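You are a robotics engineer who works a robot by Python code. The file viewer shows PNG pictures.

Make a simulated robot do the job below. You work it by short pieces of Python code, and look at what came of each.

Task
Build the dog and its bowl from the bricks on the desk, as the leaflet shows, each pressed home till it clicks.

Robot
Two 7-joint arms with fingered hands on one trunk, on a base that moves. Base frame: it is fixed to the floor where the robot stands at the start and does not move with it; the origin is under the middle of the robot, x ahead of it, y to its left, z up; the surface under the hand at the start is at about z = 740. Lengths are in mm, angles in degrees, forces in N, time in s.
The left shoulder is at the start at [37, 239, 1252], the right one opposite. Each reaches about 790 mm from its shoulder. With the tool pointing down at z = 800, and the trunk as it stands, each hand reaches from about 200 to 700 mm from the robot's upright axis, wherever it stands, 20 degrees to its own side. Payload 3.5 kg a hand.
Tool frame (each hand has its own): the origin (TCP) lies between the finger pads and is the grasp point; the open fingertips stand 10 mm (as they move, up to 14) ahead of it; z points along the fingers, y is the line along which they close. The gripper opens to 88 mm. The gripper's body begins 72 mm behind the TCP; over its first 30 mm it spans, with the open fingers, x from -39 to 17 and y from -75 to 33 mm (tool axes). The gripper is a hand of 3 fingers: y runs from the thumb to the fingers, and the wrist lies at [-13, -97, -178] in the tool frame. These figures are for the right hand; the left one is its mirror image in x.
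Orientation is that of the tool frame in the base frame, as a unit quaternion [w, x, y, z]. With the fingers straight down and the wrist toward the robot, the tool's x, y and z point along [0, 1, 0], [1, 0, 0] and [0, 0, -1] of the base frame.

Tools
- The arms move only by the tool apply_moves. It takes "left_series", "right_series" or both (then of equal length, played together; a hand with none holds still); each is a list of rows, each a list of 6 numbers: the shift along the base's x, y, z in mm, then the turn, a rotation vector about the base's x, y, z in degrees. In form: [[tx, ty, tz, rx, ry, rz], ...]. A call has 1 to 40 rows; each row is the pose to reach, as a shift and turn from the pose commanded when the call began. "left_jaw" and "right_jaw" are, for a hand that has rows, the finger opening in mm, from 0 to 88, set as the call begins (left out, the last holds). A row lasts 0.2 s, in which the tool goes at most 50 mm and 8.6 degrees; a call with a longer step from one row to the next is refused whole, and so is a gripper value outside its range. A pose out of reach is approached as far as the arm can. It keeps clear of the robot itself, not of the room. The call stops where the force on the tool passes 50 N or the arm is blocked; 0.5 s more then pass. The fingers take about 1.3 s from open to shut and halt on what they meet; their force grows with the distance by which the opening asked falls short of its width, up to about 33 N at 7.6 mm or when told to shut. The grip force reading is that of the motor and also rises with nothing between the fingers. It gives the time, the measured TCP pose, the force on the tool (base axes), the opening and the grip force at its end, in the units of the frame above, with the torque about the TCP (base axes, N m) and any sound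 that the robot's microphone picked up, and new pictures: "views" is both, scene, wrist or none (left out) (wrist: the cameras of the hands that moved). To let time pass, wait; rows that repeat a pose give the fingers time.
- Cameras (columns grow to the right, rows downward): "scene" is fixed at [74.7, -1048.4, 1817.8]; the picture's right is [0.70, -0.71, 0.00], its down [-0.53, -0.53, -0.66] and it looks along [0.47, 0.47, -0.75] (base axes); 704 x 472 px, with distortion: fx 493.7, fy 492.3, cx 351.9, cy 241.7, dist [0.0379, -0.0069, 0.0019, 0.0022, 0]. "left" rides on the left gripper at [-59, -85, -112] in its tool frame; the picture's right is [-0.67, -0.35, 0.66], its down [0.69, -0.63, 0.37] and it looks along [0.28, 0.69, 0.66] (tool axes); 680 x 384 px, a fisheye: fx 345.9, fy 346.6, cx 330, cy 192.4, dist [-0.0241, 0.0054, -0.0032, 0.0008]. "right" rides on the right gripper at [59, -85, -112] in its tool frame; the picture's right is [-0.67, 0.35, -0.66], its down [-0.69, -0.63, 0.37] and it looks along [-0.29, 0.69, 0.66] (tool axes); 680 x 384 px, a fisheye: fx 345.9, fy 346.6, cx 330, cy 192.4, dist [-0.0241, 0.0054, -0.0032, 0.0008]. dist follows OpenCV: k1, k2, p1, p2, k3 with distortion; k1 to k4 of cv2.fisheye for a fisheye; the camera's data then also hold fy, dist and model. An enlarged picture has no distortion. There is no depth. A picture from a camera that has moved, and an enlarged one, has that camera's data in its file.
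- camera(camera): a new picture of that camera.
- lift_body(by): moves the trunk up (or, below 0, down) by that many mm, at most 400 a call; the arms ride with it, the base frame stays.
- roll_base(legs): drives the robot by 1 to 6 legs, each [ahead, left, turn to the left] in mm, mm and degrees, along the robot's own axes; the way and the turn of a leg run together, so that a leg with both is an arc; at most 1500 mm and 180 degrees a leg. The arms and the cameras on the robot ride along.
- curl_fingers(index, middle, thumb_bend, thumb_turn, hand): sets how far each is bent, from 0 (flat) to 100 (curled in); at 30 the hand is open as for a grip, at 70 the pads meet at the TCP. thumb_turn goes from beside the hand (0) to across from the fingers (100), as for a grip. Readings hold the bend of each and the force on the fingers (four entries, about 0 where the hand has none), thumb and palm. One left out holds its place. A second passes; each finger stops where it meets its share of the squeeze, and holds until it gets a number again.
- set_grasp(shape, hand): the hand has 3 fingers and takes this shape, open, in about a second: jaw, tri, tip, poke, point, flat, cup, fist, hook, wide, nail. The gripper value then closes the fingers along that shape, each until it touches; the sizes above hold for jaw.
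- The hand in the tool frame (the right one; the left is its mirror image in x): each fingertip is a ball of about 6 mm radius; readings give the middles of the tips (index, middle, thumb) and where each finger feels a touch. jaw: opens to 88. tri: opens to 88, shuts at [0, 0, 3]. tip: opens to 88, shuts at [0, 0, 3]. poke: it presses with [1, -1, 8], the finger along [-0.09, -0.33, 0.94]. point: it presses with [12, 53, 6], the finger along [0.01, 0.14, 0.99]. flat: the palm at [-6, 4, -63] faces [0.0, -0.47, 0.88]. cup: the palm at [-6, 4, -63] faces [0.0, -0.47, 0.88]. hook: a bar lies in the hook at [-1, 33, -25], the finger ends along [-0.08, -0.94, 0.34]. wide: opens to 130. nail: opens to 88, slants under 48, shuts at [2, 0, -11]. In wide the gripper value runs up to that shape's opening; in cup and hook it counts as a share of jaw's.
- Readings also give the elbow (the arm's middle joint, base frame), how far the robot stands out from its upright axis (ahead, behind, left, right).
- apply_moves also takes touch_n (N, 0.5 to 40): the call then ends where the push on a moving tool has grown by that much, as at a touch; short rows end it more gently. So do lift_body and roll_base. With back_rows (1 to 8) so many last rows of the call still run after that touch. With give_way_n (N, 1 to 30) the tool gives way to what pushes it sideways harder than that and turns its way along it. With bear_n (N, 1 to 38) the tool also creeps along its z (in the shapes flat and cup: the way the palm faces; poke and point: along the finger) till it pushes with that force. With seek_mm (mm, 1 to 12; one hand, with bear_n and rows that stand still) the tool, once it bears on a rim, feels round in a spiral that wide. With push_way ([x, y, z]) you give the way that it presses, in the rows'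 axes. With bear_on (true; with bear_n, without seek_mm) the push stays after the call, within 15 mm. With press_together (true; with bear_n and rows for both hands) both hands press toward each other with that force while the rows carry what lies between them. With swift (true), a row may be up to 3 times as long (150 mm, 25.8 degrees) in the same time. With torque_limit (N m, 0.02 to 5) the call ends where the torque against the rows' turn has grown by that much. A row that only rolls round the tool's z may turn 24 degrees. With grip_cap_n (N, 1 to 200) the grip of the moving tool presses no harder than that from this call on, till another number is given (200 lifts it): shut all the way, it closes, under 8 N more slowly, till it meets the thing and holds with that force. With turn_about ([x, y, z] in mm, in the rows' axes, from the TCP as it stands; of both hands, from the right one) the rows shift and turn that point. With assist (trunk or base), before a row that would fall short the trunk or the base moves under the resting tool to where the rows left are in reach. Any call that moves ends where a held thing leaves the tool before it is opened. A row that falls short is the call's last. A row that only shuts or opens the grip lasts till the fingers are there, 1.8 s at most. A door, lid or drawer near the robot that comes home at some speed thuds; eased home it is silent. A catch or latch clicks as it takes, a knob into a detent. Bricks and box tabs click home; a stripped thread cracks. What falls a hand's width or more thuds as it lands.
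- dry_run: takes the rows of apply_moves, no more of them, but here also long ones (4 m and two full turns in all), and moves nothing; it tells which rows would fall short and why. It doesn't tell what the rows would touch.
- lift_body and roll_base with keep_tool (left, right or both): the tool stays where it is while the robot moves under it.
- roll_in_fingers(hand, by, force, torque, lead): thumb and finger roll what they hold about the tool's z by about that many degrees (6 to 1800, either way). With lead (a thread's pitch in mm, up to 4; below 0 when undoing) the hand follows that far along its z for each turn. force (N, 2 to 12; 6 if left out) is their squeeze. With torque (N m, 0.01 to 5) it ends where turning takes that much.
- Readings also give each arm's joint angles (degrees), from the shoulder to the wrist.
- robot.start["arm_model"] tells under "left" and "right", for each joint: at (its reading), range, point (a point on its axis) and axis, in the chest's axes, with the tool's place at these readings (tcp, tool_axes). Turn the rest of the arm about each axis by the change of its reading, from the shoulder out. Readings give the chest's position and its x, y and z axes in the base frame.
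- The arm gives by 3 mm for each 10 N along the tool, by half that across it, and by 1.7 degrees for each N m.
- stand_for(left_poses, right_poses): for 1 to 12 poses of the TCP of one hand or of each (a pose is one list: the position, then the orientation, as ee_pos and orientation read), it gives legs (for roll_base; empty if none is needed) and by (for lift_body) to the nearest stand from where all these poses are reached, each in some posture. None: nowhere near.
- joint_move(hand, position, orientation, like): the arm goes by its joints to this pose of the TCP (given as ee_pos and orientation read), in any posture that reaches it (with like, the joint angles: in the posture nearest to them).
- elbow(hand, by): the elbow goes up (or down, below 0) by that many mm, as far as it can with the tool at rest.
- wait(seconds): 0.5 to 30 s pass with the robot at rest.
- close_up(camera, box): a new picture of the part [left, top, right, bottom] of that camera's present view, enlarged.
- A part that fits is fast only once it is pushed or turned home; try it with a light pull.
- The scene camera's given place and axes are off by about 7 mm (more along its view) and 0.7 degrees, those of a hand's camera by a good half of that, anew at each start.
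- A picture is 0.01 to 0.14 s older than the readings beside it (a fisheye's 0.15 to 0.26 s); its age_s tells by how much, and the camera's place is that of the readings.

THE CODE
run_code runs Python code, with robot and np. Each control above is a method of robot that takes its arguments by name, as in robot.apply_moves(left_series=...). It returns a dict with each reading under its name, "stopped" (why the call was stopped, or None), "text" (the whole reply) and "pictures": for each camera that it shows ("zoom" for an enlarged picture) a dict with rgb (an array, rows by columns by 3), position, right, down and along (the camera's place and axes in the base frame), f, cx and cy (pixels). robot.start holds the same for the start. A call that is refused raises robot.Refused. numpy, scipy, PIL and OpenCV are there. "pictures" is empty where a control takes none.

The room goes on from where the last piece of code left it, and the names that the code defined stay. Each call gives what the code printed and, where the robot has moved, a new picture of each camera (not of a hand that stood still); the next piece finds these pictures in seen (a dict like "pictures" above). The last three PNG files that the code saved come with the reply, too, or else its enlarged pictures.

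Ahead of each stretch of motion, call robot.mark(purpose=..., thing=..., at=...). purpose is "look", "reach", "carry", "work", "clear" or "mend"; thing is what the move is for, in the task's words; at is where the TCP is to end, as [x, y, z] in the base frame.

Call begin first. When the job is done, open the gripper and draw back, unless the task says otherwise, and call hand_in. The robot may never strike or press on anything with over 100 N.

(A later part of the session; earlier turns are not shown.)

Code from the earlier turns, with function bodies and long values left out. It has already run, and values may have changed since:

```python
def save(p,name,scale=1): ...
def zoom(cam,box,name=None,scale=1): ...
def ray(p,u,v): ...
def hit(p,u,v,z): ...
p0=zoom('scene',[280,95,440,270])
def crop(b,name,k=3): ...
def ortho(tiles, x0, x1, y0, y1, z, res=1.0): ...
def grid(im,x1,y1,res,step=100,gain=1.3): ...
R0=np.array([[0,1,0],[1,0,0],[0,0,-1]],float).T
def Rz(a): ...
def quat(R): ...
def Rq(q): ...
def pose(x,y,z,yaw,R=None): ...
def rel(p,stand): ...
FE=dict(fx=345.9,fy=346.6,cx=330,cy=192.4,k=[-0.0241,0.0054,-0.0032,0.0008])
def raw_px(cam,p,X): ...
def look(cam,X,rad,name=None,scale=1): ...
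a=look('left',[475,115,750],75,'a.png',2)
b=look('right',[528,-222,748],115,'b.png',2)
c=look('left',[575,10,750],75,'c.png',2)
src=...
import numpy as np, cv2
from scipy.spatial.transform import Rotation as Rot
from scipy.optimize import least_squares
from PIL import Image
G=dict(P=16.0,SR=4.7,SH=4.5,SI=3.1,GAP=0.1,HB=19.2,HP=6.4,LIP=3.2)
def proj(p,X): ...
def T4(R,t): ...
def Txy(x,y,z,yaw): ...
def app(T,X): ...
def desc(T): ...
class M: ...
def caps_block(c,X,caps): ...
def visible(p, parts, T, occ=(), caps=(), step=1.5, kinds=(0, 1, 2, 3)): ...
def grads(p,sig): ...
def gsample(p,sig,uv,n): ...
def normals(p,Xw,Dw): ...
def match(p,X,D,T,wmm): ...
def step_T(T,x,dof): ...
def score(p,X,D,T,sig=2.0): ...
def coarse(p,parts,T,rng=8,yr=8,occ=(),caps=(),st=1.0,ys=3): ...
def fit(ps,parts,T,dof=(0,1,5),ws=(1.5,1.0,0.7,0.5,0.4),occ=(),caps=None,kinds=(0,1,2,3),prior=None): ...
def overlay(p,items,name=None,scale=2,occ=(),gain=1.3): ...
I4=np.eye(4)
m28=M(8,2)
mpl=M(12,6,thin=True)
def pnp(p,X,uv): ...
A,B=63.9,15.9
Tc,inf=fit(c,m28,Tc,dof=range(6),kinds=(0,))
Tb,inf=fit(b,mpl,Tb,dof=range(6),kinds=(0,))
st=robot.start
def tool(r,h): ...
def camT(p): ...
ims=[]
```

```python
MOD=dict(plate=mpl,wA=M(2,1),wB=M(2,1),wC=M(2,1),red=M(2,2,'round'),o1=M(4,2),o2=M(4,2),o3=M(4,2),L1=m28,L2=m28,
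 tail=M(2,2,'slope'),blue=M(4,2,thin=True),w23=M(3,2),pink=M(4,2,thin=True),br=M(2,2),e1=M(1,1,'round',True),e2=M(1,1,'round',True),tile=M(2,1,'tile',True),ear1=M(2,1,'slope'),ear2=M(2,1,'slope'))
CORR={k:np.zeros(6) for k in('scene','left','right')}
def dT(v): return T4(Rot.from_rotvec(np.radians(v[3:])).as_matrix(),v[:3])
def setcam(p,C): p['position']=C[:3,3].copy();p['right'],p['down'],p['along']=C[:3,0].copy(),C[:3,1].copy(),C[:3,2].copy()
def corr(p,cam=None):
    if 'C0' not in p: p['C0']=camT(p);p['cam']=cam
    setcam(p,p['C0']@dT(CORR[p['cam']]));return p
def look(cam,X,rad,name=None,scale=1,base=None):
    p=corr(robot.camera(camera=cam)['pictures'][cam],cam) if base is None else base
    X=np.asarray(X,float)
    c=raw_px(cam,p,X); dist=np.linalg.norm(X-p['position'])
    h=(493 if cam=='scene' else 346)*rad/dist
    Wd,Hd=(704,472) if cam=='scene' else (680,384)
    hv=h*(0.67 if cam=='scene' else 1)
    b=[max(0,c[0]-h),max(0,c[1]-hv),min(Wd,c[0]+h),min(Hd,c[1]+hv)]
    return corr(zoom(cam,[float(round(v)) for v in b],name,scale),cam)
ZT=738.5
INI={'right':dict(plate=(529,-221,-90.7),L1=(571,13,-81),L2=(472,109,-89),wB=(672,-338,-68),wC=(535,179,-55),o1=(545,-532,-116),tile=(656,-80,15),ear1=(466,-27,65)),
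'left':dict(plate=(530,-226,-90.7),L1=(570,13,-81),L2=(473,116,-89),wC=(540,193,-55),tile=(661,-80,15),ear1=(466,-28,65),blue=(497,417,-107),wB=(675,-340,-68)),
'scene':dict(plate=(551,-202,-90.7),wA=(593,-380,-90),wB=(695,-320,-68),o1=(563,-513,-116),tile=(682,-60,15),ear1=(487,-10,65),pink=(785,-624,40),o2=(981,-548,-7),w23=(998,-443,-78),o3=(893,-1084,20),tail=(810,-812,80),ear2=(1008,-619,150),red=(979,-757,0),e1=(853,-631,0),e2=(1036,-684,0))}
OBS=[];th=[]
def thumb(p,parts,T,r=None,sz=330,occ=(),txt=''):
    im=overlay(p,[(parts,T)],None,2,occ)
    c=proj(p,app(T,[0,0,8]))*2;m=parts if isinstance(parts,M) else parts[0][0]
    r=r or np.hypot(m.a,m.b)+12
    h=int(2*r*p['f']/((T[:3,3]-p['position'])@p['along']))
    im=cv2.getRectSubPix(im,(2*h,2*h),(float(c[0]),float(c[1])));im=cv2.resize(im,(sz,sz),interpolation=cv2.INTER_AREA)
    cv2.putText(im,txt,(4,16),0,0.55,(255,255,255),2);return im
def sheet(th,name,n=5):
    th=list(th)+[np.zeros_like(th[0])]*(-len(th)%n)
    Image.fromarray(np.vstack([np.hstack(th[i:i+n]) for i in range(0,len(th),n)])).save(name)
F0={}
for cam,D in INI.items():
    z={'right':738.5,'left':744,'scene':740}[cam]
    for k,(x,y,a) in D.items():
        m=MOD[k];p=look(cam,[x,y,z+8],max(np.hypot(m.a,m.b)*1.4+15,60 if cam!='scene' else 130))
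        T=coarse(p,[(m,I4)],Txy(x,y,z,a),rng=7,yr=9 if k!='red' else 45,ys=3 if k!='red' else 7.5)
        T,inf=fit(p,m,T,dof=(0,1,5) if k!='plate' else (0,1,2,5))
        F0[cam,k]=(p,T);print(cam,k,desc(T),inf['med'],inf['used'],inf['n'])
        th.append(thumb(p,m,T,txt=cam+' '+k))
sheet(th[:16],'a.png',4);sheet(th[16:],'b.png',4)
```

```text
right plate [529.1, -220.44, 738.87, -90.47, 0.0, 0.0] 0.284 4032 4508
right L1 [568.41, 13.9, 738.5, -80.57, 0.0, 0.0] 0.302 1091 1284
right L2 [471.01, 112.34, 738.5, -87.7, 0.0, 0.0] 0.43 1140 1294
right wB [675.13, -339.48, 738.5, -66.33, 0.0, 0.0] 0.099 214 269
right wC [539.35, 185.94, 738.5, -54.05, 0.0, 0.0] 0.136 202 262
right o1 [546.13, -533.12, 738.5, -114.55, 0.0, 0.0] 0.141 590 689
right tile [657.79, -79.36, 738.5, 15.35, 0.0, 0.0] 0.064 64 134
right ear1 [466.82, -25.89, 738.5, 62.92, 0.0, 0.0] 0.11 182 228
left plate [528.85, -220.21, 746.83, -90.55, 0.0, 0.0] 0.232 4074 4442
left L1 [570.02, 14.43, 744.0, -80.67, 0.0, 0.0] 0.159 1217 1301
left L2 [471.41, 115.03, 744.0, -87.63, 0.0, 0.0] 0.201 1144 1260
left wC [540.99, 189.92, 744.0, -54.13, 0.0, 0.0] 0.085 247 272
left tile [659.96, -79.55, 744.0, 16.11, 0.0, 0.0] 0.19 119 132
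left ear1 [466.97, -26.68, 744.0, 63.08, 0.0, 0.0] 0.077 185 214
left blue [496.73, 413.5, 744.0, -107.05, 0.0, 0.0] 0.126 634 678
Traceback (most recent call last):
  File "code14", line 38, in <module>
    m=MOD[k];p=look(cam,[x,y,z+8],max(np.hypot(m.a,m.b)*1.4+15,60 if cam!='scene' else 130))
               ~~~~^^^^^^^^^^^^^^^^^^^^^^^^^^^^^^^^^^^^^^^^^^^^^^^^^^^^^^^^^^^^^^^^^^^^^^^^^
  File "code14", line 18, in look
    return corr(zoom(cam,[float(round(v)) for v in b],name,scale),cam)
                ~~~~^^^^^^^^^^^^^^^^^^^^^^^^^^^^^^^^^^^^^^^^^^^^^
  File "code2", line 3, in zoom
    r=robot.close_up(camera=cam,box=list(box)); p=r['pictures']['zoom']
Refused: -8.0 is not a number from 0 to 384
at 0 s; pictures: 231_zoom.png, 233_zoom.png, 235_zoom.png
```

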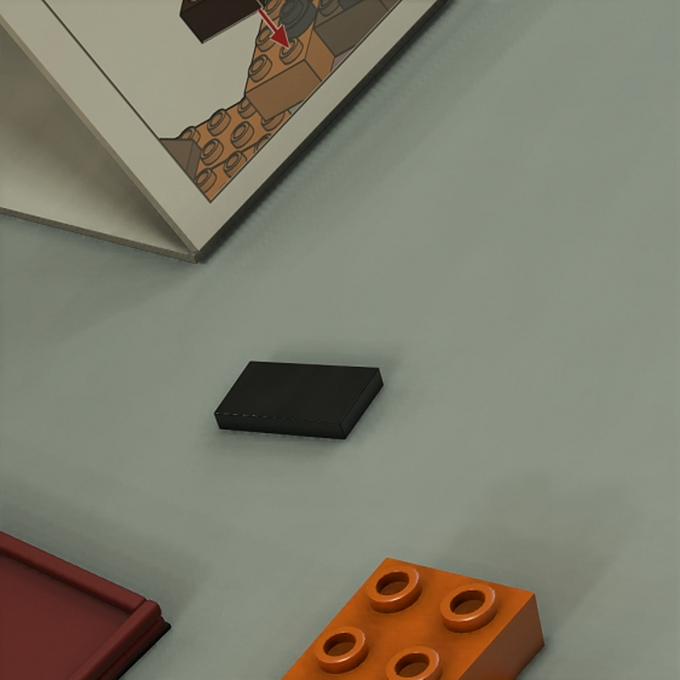

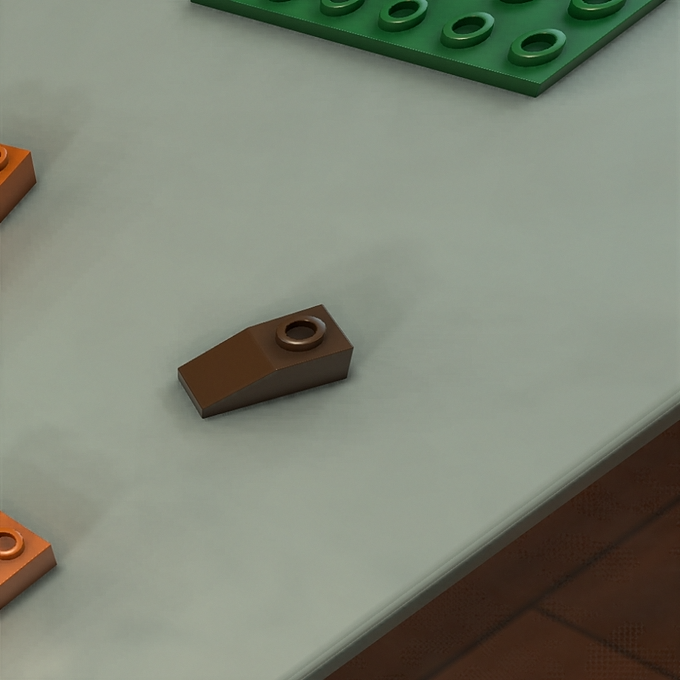

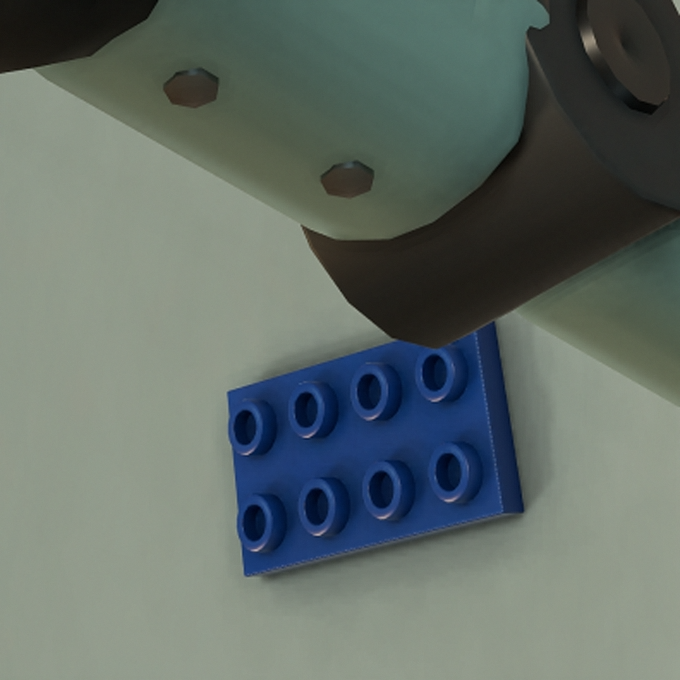

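```python
for cam,D in [('scene',INI['scene'])]:
    z=740
    for k,(x,y,a) in D.items():
        m=MOD[k];p=look(cam,[x,y,z+8],150)
        T=coarse(p,[(m,I4)],Txy(x,y,z,a),rng=7,yr=15 if k!='red' else 45,ys=3 if k!='red' else 7.5)
        T,inf=fit(p,m,T,dof=(0,1,5))
        F0[cam,k]=(p,T);print(cam,k,desc(T),inf['med'],inf['used'],inf['n'])
        th.append(thumb(p,m,T,txt=cam+' '+k))
sheet(th[:15],'a.png',5);sheet(th[15:],'b.png',5)
```

```text
scene plate [548.78, -203.19, 740.0, -91.25, 0.0, 0.0] 0.257 4020 4556
scene wA [590.86, -383.59, 740.0, -86.65, 0.0, 0.0] 0.143 220 273
scene wB [692.95, -322.19, 740.0, -67.3, 0.0, 0.0] 0.104 227 269
scene o1 [560.62, -514.08, 740.0, -115.51, 0.0, 0.0] 0.163 682 712
scene tile [680.73, -59.5, 740.0, 15.87, 0.0, 0.0] 0.169 123 132
scene ear1 [487.85, -6.2, 740.0, 64.68, 0.0, 0.0] 0.228 161 196
scene pink [783.32, -623.6, 740.0, 41.73, 0.0, 0.0] 0.163 629 682
scene o2 [980.97, -549.22, 740.0, -8.47, 0.0, 0.0] 0.201 658 712
scene w23 [998.73, -441.15, 740.0, -72.93, 0.0, 0.0] 0.145 512 546
scene o3 [890.6, -1083.29, 740.0, 26.26, 0.0, 0.0] 0.183 629 710
scene tail [811.35, -811.59, 740.0, 78.29, 0.0, 0.0] 0.167 246 332
scene ear2 [1007.79, -615.77, 740.0, 144.25, 0.0, 0.0] 0.24 182 210
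scene red [980.73, -755.39, 740.0, -33.03, 0.0, 0.0] 0.198 302 356
scene e1 [853.97, -629.8, 740.0, 54.9, 0.0, 0.0] 0.144 108 123
scene e2 [1037.68, -683.86, 740.0, 56.01, 0.0, 0.0] 0.187 100 122
at 0 s; pictures: a.png, b.png
```

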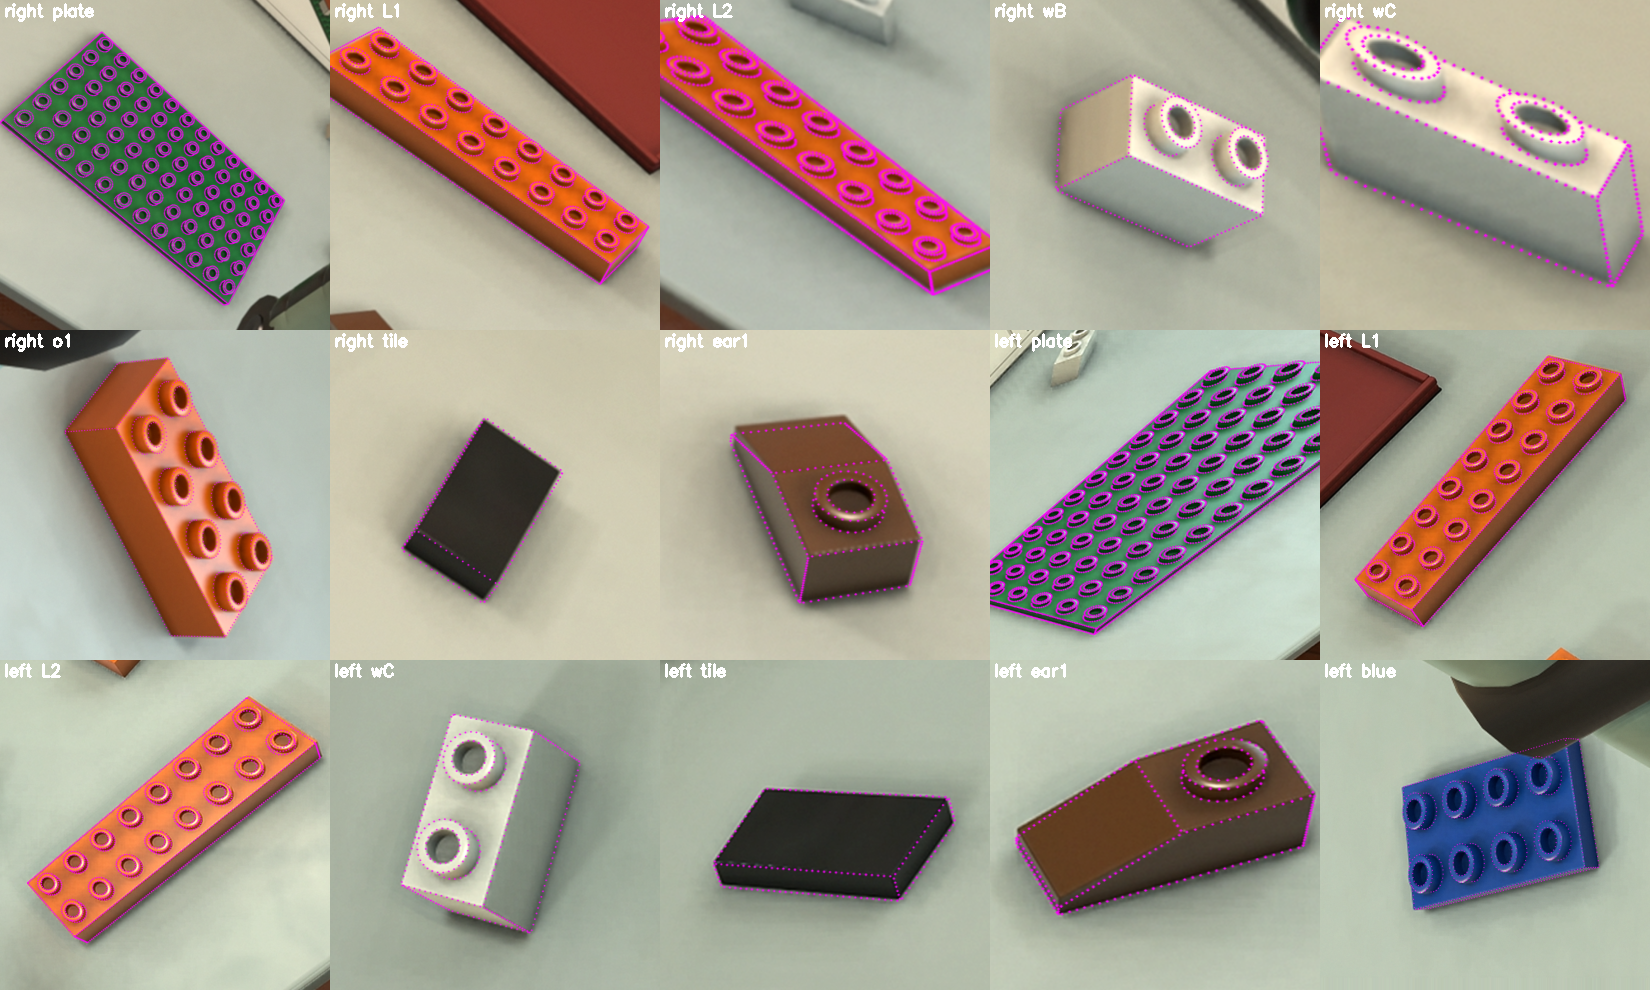

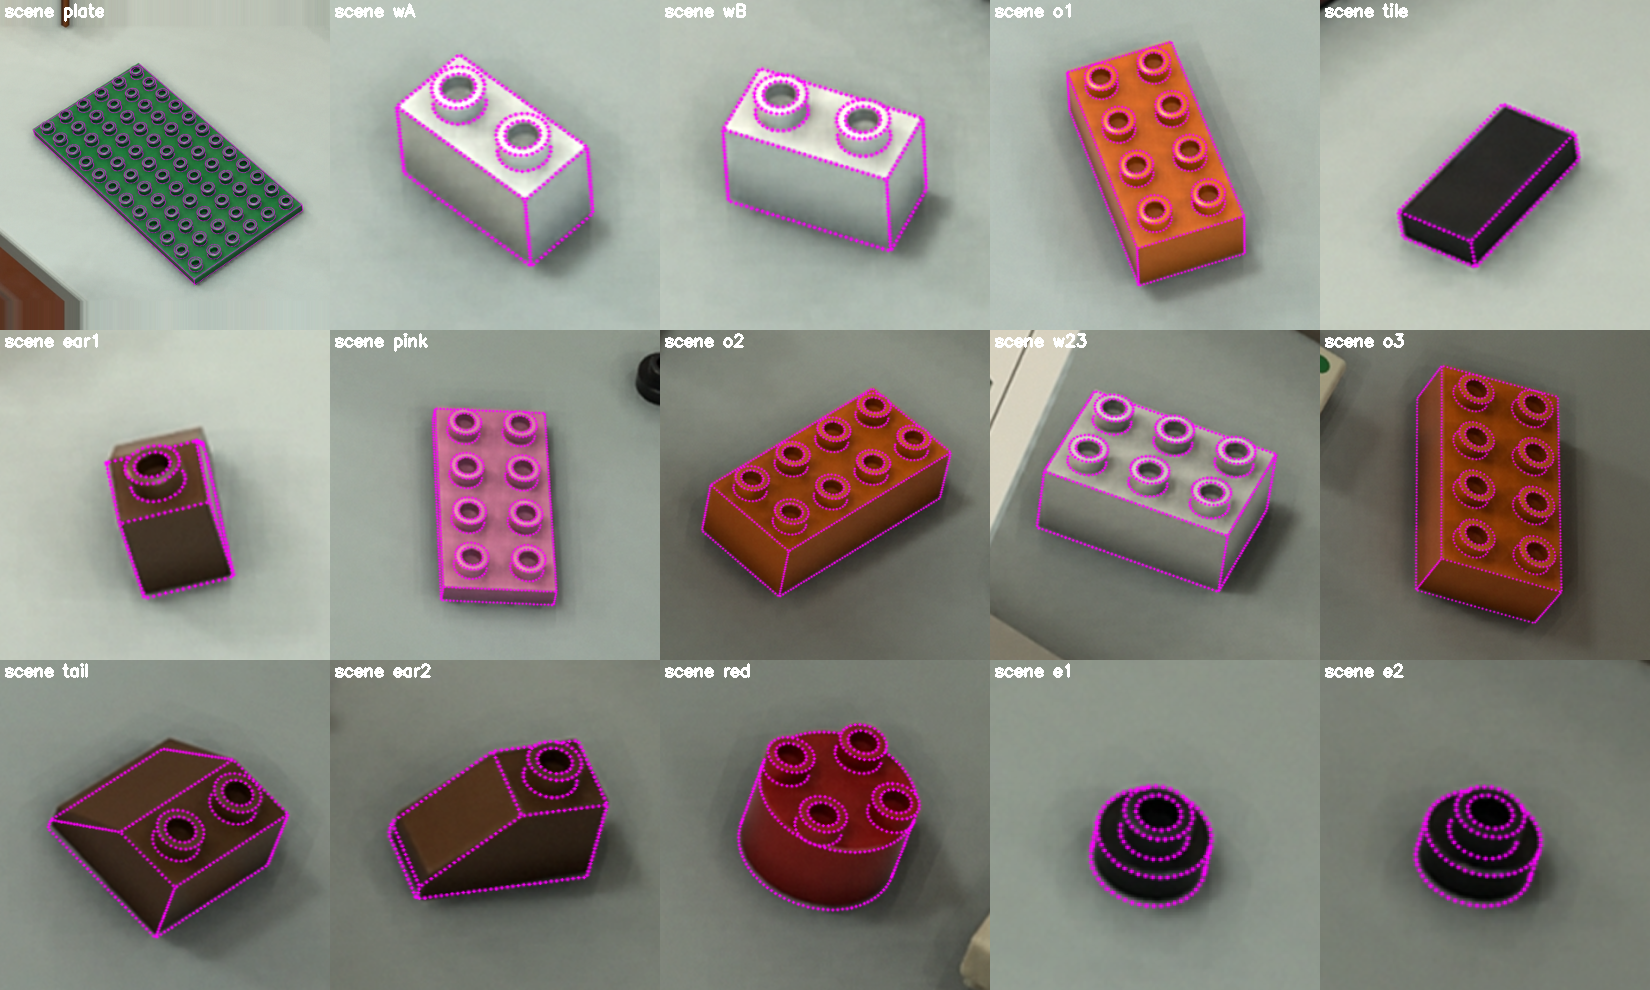

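```python
G['LIP']=6.5
def rebuild():
    for m in set(MOD.values()): m.build()
rebuild()
def mkobs(p,key,parts,T,occ=(),w=0.6,nmax=160):
    if isinstance(parts,M): parts=[(parts,I4)]
    X,D,K=visible(p,parts,T,occ,p.get('caps',()),1.2)
    q,n,wt,ppm=match(p,X,D,T,w)
    wt=wt*np.where(K==0,1,0.4)
    i=np.where(wt>0.15)[0]
    if len(i)>nmax: i=np.random.default_rng(1).choice(i,nmax,False,wt[i]/wt[i].sum())
    return dict(cam=p['cam'],C0=p['C0'],f=p['f'],cx=p['cx'],cy=p['cy'],key=key,X=X[i],q=q[i],n=n[i],wt=wt[i],ppm=ppm,view=p.get('view',p['cam']+'0'))
def bundle(OBS,POS,extra=None,vs=(0.3,0.05),verbose=True,fixcam=()):
    global ZT
    keys=sorted({o['key'] for o in OBS});views=sorted({o['view'] for o in OBS if o['cam']!='scene'})
    cams=['scene','left','right']
    x0=np.r_[np.concatenate([CORR[c] for c in cams]),ZT,np.concatenate([POS[k] for k in keys]),np.zeros(6*len(views))]
    nk=19+3*len(keys)
    def res(x):
        Cc={c:dT(x[6*i:6*i+6]) for i,c in enumerate(cams)}
        V={v:dT(x[nk+6*i:nk+6*i+6]) for i,v in enumerate(views)}
        Tk={k:Txy(x[19+3*i],x[20+3*i],x[18],x[21+3*i]) for i,k in enumerate(keys)}
        r=[]
        for o in OBS:
            C=o['C0']@Cc[o['cam']]
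            if o['view'] in V: C=C@V[o['view']]
            Y=(app(Tk[o['key']],o['X'])-C[:3,3])@C[:3,:3]
            uv=np.c_[o['cx']+o['f']*Y[:,0]/Y[:,2],o['cy']+o['f']*Y[:,1]/Y[:,2]]
            e=np.sum((uv-o['q'])*o['n'],1)/o['ppm']/0.15
            r.append(np.sqrt(o['wt'])*np.sign(e)*np.sqrt(2*(np.sqrt(1+e*e)-1))*0.3)
        r.append(x[:6]/np.array([10,10,15,1,1,1]));r.append(x[6:12]/np.array([4,4,4,.5,.5,.5]));r.append(x[12:18]/np.array([4,4,4,.5,.5,.5]))
        r.append([(x[18]-740)/5]);r.append((x[19:nk]-x0[19:nk])/100)
        r.append(x[nk:]/np.tile([vs[0]]*3+[vs[1]]*3,len(views)))
        if extra: r.append(extra(Cc,x))
        return np.concatenate(r)
    s=least_squares(res,x0,max_nfev=30);x=s.x
    for i,c in enumerate(cams): CORR[c]=x[6*i:6*i+6].copy()
    ZT=x[18]
    for i,k in enumerate(keys): POS[k]=x[19+3*i:22+3*i].copy()
    cov=np.sqrt(np.diag(np.linalg.inv(s.jac.T@s.jac)))
    if verbose:
        for i,c in enumerate(cams): print(c,CORR[c].round(2),'+-',cov[6*i:6*i+6].round(2))
        print('ZT',round(ZT,2),cov[18].round(2),'cost',s.cost)
    return {v:x[nk+6*i:nk+6*i+6] for i,v in enumerate(views)}
# fingertip sightings (tool frame point, pixel ray in the given camera frame)
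TIPOB=[]
for h,pts in (('right',{0:(274,268),1:(395,396)}),('left',{0:(355,878-680),1:(232,1020-680)})):
    Tt=tool(st,h);tips=app(Tt,st[h+'_fingertips']);p=look(h,tips[:2].mean(0),25)
    for i,(u,v) in pts.items(): TIPOB.append((h,p['C0'],tips[i],np.array([(u-p['cx'])/p['f'],(v-p['cy'])/p['f']])))
def tipres(Cc,x,s=1.0):
    r=[]
    for h,C0,X,uv in TIPOB:
        C=C0@Cc[h];Y=(X-C[:3,3])@C[:3,:3];r.append((Y[:2]/Y[2]-uv)*Y[2]/s)
    return np.concatenate(r)
POS={}
for (cam,k),(p,T) in F0.items():
    if k not in POS: d=desc(T);POS[k]=np.array([d[0],d[1],d[3]])
def PT(k): return Txy(POS[k][0],POS[k][1],ZT,POS[k][2])
OBS=[mkobs(p,k,MOD[k],T,w=0.8,nmax=500 if k=='plate' else 160) for (cam,k),(p,T) in F0.items()]
bundle(OBS,POS,tipres)
for it in range(2):
    OBS=[mkobs(corr(p),k,MOD[k],PT(k),w=0.8,nmax=500 if k=='plate' else 160) for (cam,k),(p,T) in F0.items()]
    bundle(OBS,POS,tipres)
for k in POS: print(k,POS[k].round(1))
def geo_scan(items,name,vals,kinds):
    out=[];old=G[name]
    for v in vals:
        G[name]=v;rebuild();s=0
        for p,m,T in items:
            X,D,K=visible(p,[(m,I4)],T,kinds=kinds,step=0.8);uv,n=normals(p,app(T,X),D@T[:3,:3].T)
            s+=np.mean(np.sqrt(gsample(p,1.0,uv[:,None],n)))
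        out.append(round(s/len(items),4))
    G[name]=old;rebuild();print(name,dict(zip(np.round(vals,2).tolist(),map(float,out))))
it=[(corr(p),MOD[k],PT(k)) for (cam,k),(p,T) in F0.items()]
geo_scan([q for q in it if len(q[1].studs)],'SR',np.arange(4.2,5.1,.1),(1,3))
geo_scan([q for q in it if len(q[1].studs)],'SI',np.arange(2.6,3.5,.1),(2,))
geo_scan([q for q in it if len(q[1].studs)],'SH',np.arange(3.6,5.3,.2),(1,2))
geo_scan([q for q in it if q[1].kind=='slope'],'LIP',np.arange(4,9,.5),(0,))
geo_scan([q for q in it if q[1].thin],'HP',np.arange(5,7.3,.2),(0,1,2))
```

```text
scene [  1.38  -4.71 -18.36  -0.89  -0.15  -0.46] +- [3.61 1.61 1.78 0.04 0.13 0.14]
left [ 3.77  5.15  5.02  0.04 -0.18  0.02] +- [0.76 0.68 1.51 0.14 0.1  0.13]
right [ 1.09  2.37 -0.78  0.48 -0.37  0.3 ] +- [0.77 0.69 1.52 0.14 0.09 0.13]
ZT 737.97 1.04 cost 302.5964768810444
scene [  1.02  -5.74 -18.97  -0.92  -0.13  -0.46] +- [3.61 1.59 1.77 0.04 0.13 0.14]
left [ 3.75  5.23  5.17  0.06 -0.18  0.01] +- [0.76 0.68 1.51 0.14 0.1  0.13]
right [ 0.99  2.48 -0.73  0.51 -0.34  0.32] +- [0.77 0.69 1.52 0.14 0.09 0.13]
ZT 738.06 1.04 cost 299.82466831153766
scene [  0.97  -5.8  -18.9   -0.93  -0.13  -0.46] +- [3.61 1.59 1.78 0.04 0.13 0.14]
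left [ 3.75  5.2   5.13  0.06 -0.17  0.01] +- [0.76 0.68 1.51 0.14 0.1  0.13]
right [ 1.02  2.46 -0.76  0.5  -0.35  0.31] +- [0.77 0.69 1.52 0.14 0.09 0.13]
ZT 738.07 1.04 cost 304.06400200949025
plate [ 529.4 -217.8  -90.5]
L1 [569.3  18.1 -80.7]
L2 [470.9 117.8 -87.6]
wB [ 675.3 -336.   -66.2]
wC [540.4 193.  -54. ]
o1 [ 545.6 -527.6 -114.8]
tile [659.1 -75.6  15.6]
ear1 [466.6 -22.7  63. ]
blue [ 496.4  416.1 -107.1]
wA [ 574.2 -397.2  -85.8]
pink [ 770.6 -636.8   42.2]
o2 [ 966.9 -561.4   -8.2]
w23 [ 982.5 -453.7  -72.2]
o3 [  886.5 -1099.2    27. ]
tail [ 802.4 -825.4   78. ]
ear2 [ 995.  -628.2  147.2]
red [ 970.9 -767.8  -32.2]
e1 [ 841.3 -642.7    9.3]
e2 [1025.9 -696.   102.1]
SR {4.2: 0.2635, 4.3: 0.2867, 4.4: 0.3083, 4.5: 0.3275, 4.6: 0.3403, 4.7: 0.3462, 4.8: 0.3446, 4.9: 0.3358, 5.0: 0.3216}
SI {2.6: 0.5557, 2.7: 0.5815, 2.8: 0.5965, 2.9: 0.6008, 3.0: 0.5943, 3.1: 0.5755, 3.2: 0.5463, 3.3: 0.5072, 3.4: 0.462}
SH {3.6: 0.3726, 3.8: 0.4031, 4.0: 0.4282, 4.2: 0.4433, 4.4: 0.4448, 4.6: 0.4329, 4.8: 0.4088, 5.0: 0.3756, 5.2: 0.3409}
LIP {4.0: 0.4018, 4.5: 0.4114, 5.0: 0.4203, 5.5: 0.43, 6.0: 0.4407, 6.5: 0.446, 7.0: 0.4437, 7.5: 0.4342, 8.0: 0.42, 8.5: 0.4056}
HP {5.0: 0.3954, 5.2: 0.4141, 5.4: 0.4368, 5.6: 0.4586, 5.8: 0.4786, 6.0: 0.4924, 6.2: 0.4968, 6.4: 0.4901, 6.6: 0.4736, 6.8: 0.4491, 7.0: 0.4265, 7.2: 0.4051}
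at 0 s; pictures: 268_zoom.png, 270_zoom.png
```

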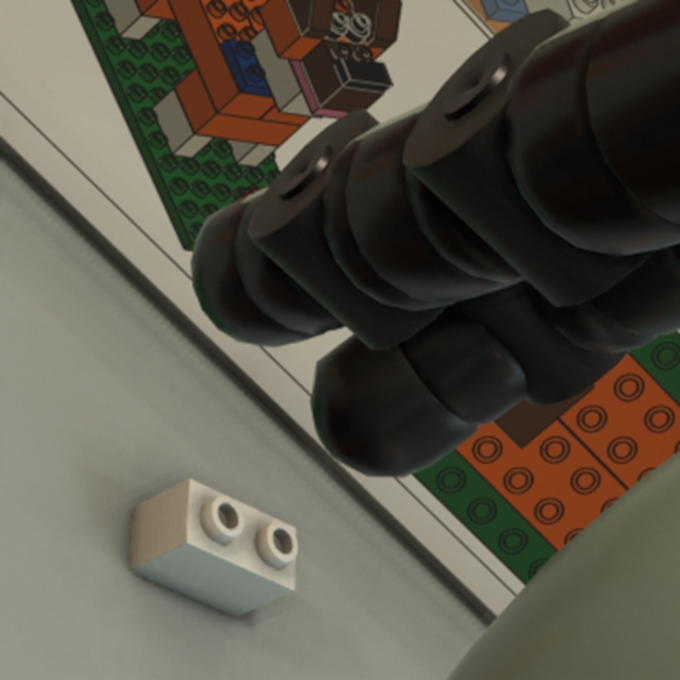

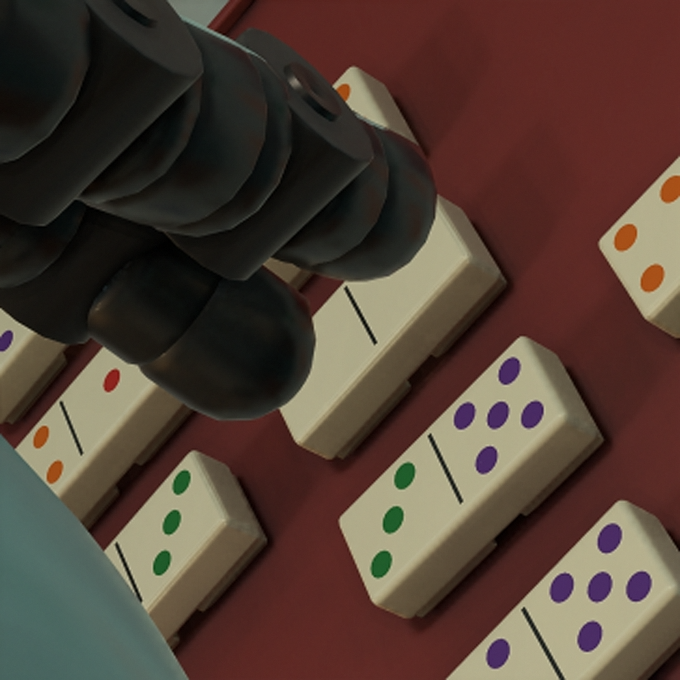

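```python
G.update(SR=4.7,SI=2.9,SH=4.4,LIP=6.4,HP=6.3);rebuild()
def tri(*obs):
    A=np.zeros((3,3));b_=np.zeros(3)
    for p,u,v in obs:
        d=ray(p,u/2-.25,v/2-.25);d/=np.linalg.norm(d);Q=np.eye(3)-np.outer(d,d);A+=Q;b_+=Q@p['position']
    X=np.linalg.solve(A,b_)
    return X.round(0),[np.round(np.linalg.norm(proj(p,X)*2-[u,v]),1) for p,u,v in obs]
s1=corr(zoom('scene',[0,170,340,472]),'scene')
r1=corr(zoom('right',[330,250,560,384]),'right')
r2=corr(zoom('right',[0,150,330,384]),'right')
print('side table corner',tri((s1,947,523),(r1,249,1260),(r2,1350,614)))
print('leg foot',hit(r2,980/2,590/2,0),hit(r2,995/2,558/2,0),'desk leg',hit(r2,1260/2,585/2,0))
print('table edge',hit(s1,480/2,945/2,740),hit(r2,1235/2,1355/2,740))
print('desk edge',hit(s1,570/2,180/2,ZT),hit(s1,1400/2,865/2,ZT))
print('base screws',tri((s1,600,669),(r2,490,596)),tri((s1,591,705),(r2,482,654)),tri((s1,566,734),(r2,435,719)),tri((s1,502,535),(r2,191,443)))
print('wheel',hit(r2,620/2,552/2,30),hit(r2,620/2,552/2,60),hit(s1,692/2,752/2,30),hit(s1,692/2,752/2,60))
p0=corr(p0,'scene')
bl,brr=hit(p0,147,268,ZT),hit(p0,424,461,ZT);print('leaflet foot',bl,brr)
for (u,v),f in (((226,21),bl),((540,197),brr)):
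    d=ray(p0,u,v);e=(brr-bl)/np.linalg.norm(brr-bl);t=(f-p0['position'])@e/(d@e);print('leaflet top',p0['position']+t*d)
print('leaflet base back corner',hit(p0,535,363,ZT))
o=[]
for x in range(0,360,110):
    for y in range(0,472,75):
        o.append(corr(zoom('scene',[x,y,min(x+130,704),min(y+90,472)]),'scene'))
r3=corr(zoom('right',[0,200,200,384],'a.png',2),'right')
l3=corr(zoom('left',[480,200,680,384],'b.png',2),'left')
s2=corr(zoom('scene',[0,20,260,472],'c.png',2),'scene')
```

```text
side table corner (array([ 400., -527.,  779.]), [np.float64(3.5), np.float64(2.9), np.float64(3.4)])
leg foot [ 335.33796021 -610.4073058     0.        ] [ 375.2400782  -606.12748653    0.        ] desk leg [  544.48958715 -1137.15945256     0.        ]
table edge [ -17.07256667 -532.78777124  740.        ] [ 151.52651981 -586.32214634  740.        ]
desk edge [394.63907391  26.75862327 738.06677016] [ 457.86998065 -930.00015439  738.06677016]
base screws (array([ 181., -129.,  236.]), [np.float64(0.8), np.float64(2.2)]) (array([ 152., -157.,  235.]), [np.float64(1.0), np.float64(2.9)]) (array([ 116., -166.,  235.]), [np.float64(1.0), np.float64(3.1)]) (array([190.,  96., 232.]), [np.float64(0.6), np.float64(1.3)])
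wheel [ 215.0704901  -189.41537476   30.        ] [ 217.89543842 -188.21634948   60.        ] [ 214.96644402 -176.75256964   30.        ] [ 212.55112052 -191.34044167   60.        ]
leaflet foot [721.87658218 -97.15384362 738.06677016] [ 742.10230787 -521.91096626  738.06677016]
leaflet top [ 873.1167493   -89.95221716 1001.07393526]
leaflet top [ 888.80387013 -514.92545525 1004.01358338]
leaflet base back corner [ 930.81438784 -515.43008567  738.06677016]
at 0 s; pictures: a.png, b.png, c.png
```

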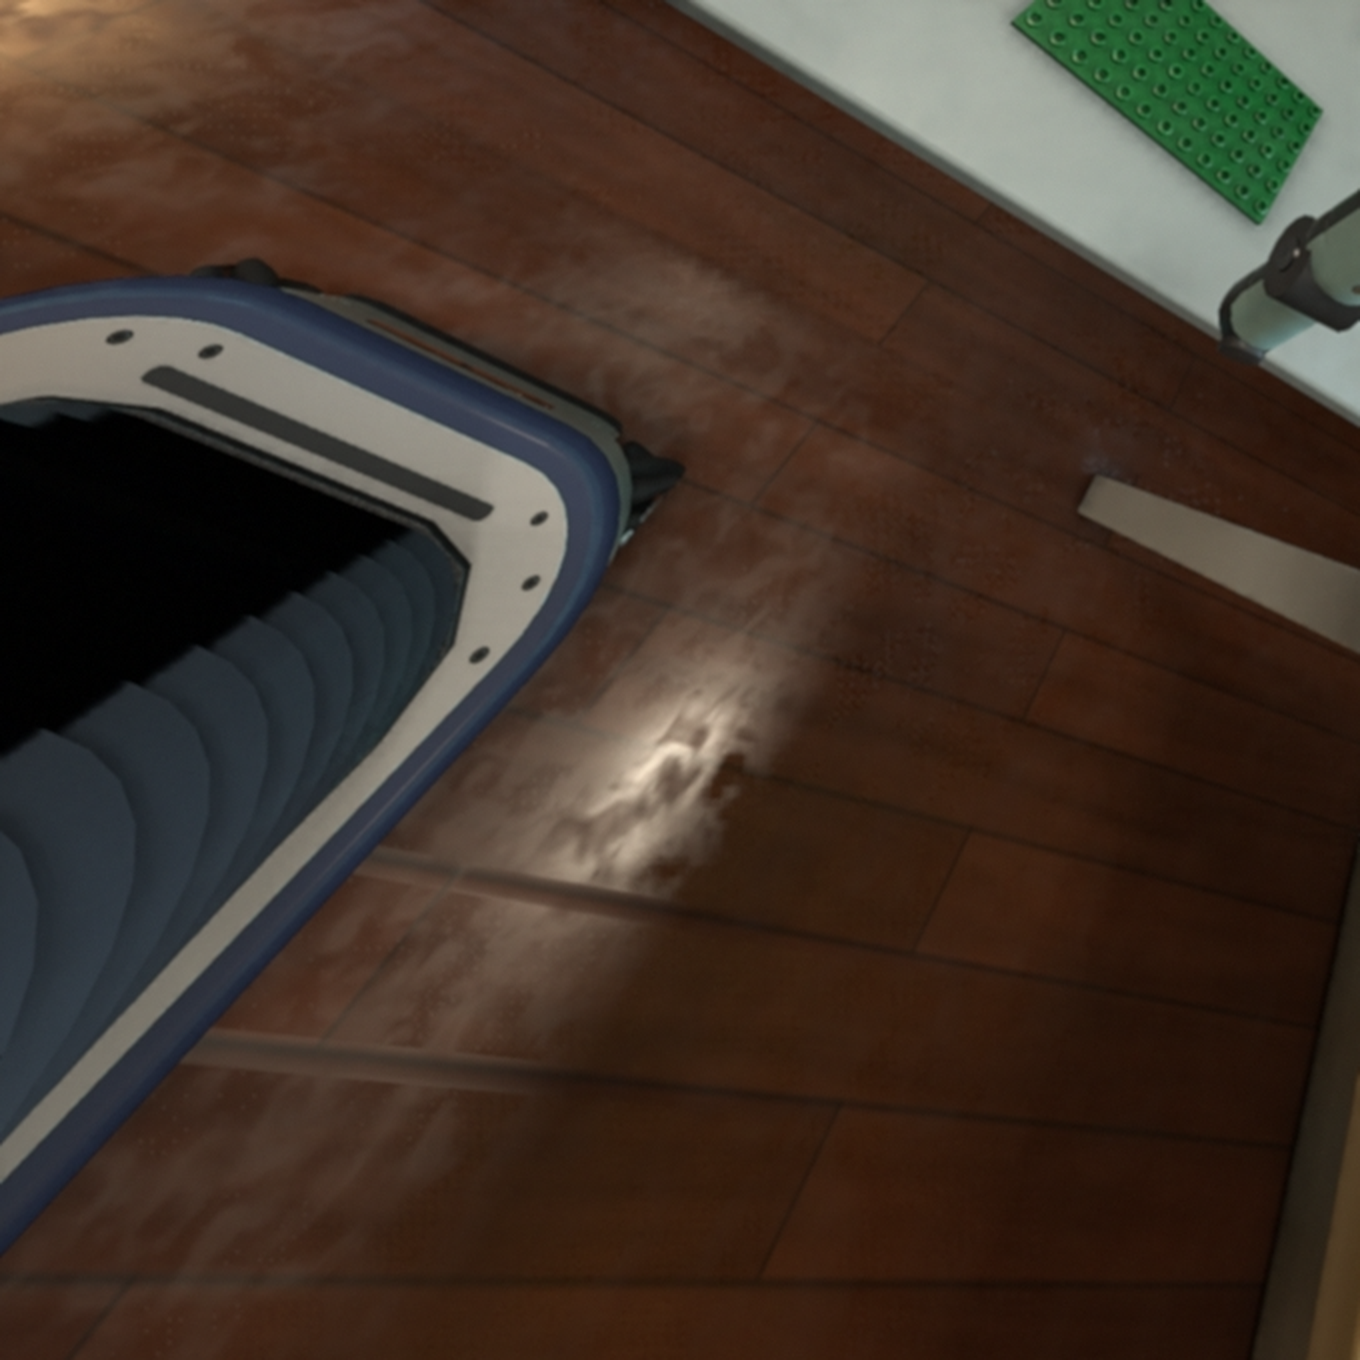

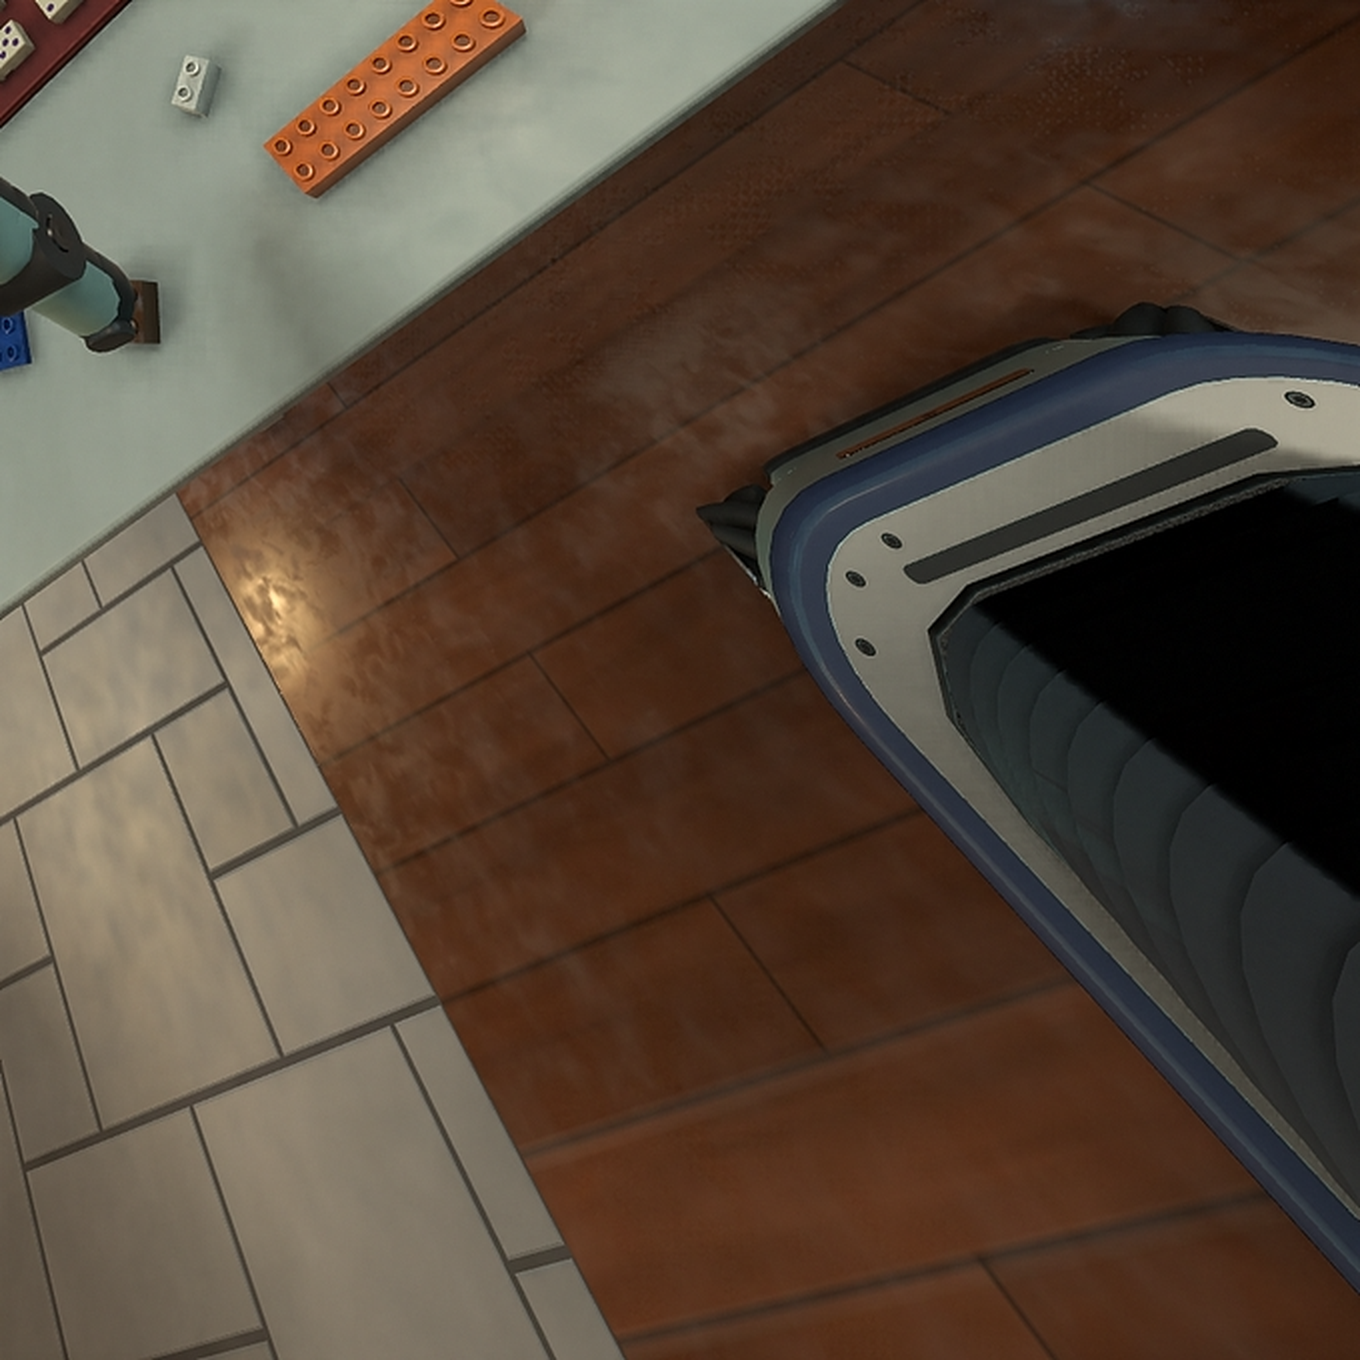

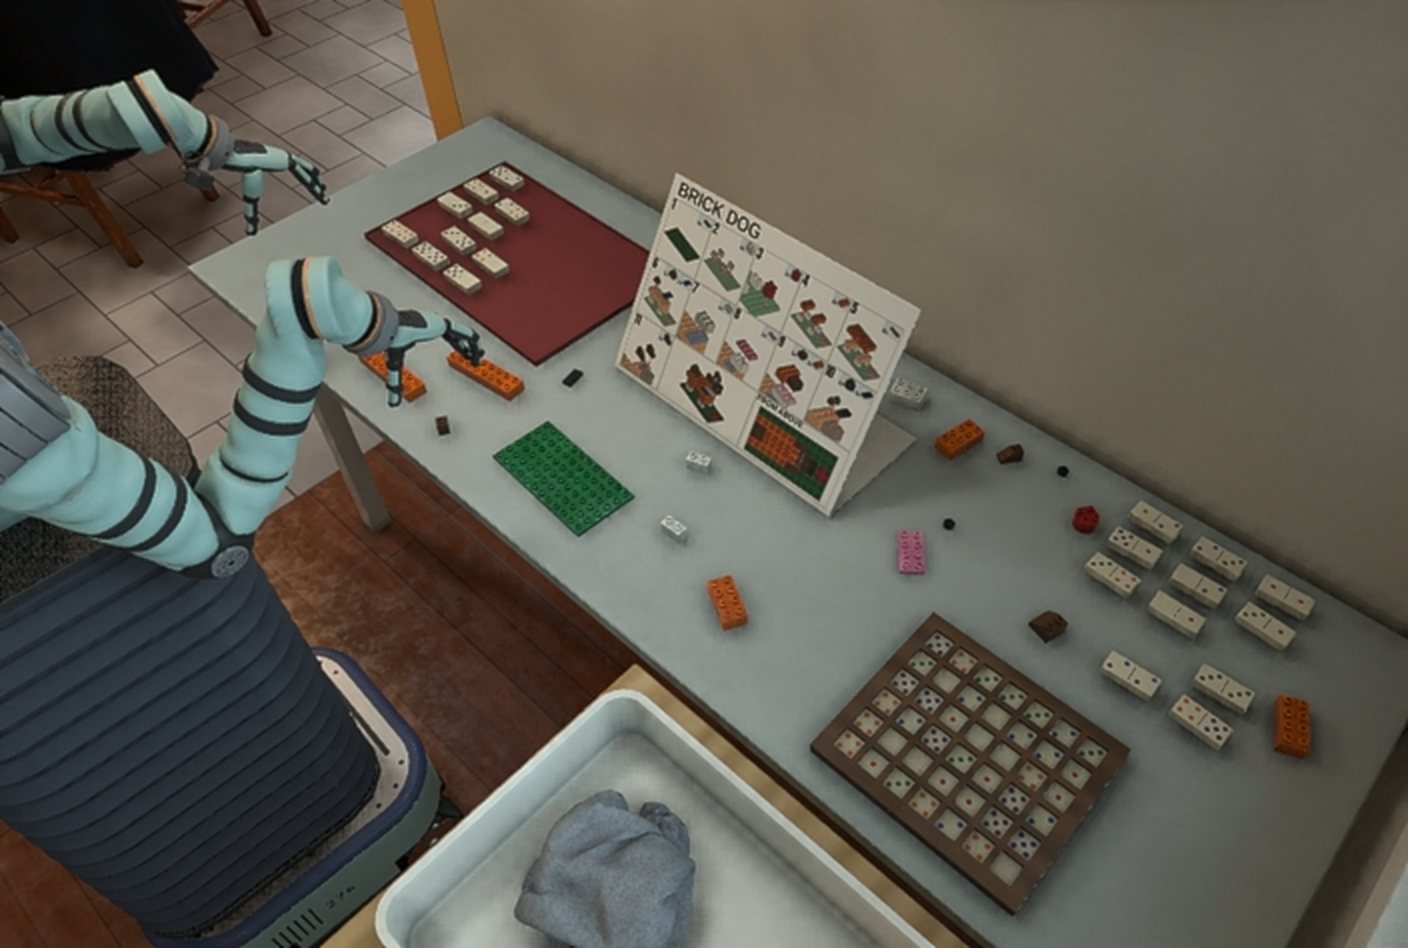

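```python
S={}
def upd(r,show=True,hands=('right','left')):
    S.update({k:v for k,v in r.items() if k not in('pictures','text')})
    if show:
        print('t',r.get('time_s'),'stopped',r['stopped'])
        for h in hands:
            if h+'_ee_pos' in r:
                e=Rot.from_matrix(Rq(r[h+'_orientation'])@R0.T).as_euler('ZYX',degrees=True)
                print(' ',h,r[h+'_ee_pos'],e.round(1),'F',r[h+'_ft_force'],'T',r[h+'_torque'],'w',r[h+'_grip_width'],'g',r[h+'_grasp_force'],'elb',r[h+'_elbow'])
        known=set(st.keys())
        for k,v in r.items():
            if k not in known: print('  >',k,':',v)
    return r
upd(st,False)
robot.mark(purpose='reach',thing='white 1x2 brick (first leg)',at=[574,-397,754])
r=upd(robot.roll_base(legs=[[110,-190,0]]))
r=upd(robot.lift_body(by=-100))
print(r['text'])
```

```text
t 2.8 stopped None
  right [514.1, -393.6, 1005.4] [0.  0.2 0. ] F [0.0, 0.0, 0.3] T [0.0, 0.02, 0.01] w 87.7 g 0.1 elb [235.3, -393.6, 962.8]
  left [545.3, -12.0, 1015.6] [0. 0. 0.] F [0.3, 0.2, 0.5] T [0.0, 0.0, 0.04] w 87.8 g 0.0 elb [327.2, 248.2, 1109.5]
t 4.6 stopped None
  right [512.8, -393.1, 906.3] [-0.1  0.1 -0.1] F [0.0, -0.1, -0.7] T [-0.02, -0.02, 0.0] w 87.7 g 0.1 elb [256.4, -489.8, 858.9]
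  left [545.2, -11.4, 918.2] [ 0.  -0.1 -0.1] F [-0.1, -0.3, 0.3] T [-0.02, -0.02, -0.02] w 87.8 g 0.0 elb [358.5, 270.9, 1053.0]
time_s: 4.6
left_ee_pos: [545.2, -11.4, 918.2]
left_orientation: [0.001, 0.707, 0.707, 0.0]
left_ft_force: [-0.1, -0.3, 0.3]
left_torque: [-0.02, -0.02, -0.02]
left_grip_width: 87.8
left_grasp_force: 0.0
left_shape: jaw
left_bend: [30.0, 30.0, 30.0, 97.0]
left_finger forces: [0.0, 0.0, 0.0, 0.0, 0.0, 0.0]
left_fingertips: [[-4.8, 49.3, 2.1], [9.3, 49.8, 3.8], [0.2, -49.7, 1.2]]
left_joint angles: [50.5, 61.2, -45.5, 135.8, 75.0, -111.1, 110.1]
left_elbow: [358.5, 270.9, 1053.0]
right_ee_pos: [512.8, -393.1, 906.3]
right_orientation: [0.0, 0.708, 0.707, -0.001]
right_ft_force: [0.0, -0.1, -0.7]
right_torque: [-0.02, -0.02, 0.0]
right_grip_width: 87.7
right_grasp_force: 0.1
right_shape: jaw
right_bend: [30.0, 30.0, 30.0, 97.0]
right_finger forces: [0.1, 0.0, 0.0, 0.0, 0.0, 0.1]
right_fingertips: [[5.5, 48.9, 1.6], [-9.2, 49.7, 2.6], [0.2, -49.8, 0.5]]
right_joint angles: [19.6, 13.1, -5.7, 140.9, 67.9, -149.8, 79.9]
right_elbow: [256.4, -489.8, 858.9]
trunk travel left (down, up): [-224.0, 231.0]
robot x, y, heading: [110.8, -188.5, 0.1]
stands out: [498.0, 258.0, 533.0, 356.0]
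chest position: [126.1, -191.0, 1146.1]
chest axes: [[0.9896, 0.0002, -0.1435], [-0.0003, 1.0, -0.0006], [0.1435, 0.0006, 0.9896]]
at 5 s; pictures: scene, right, left
```

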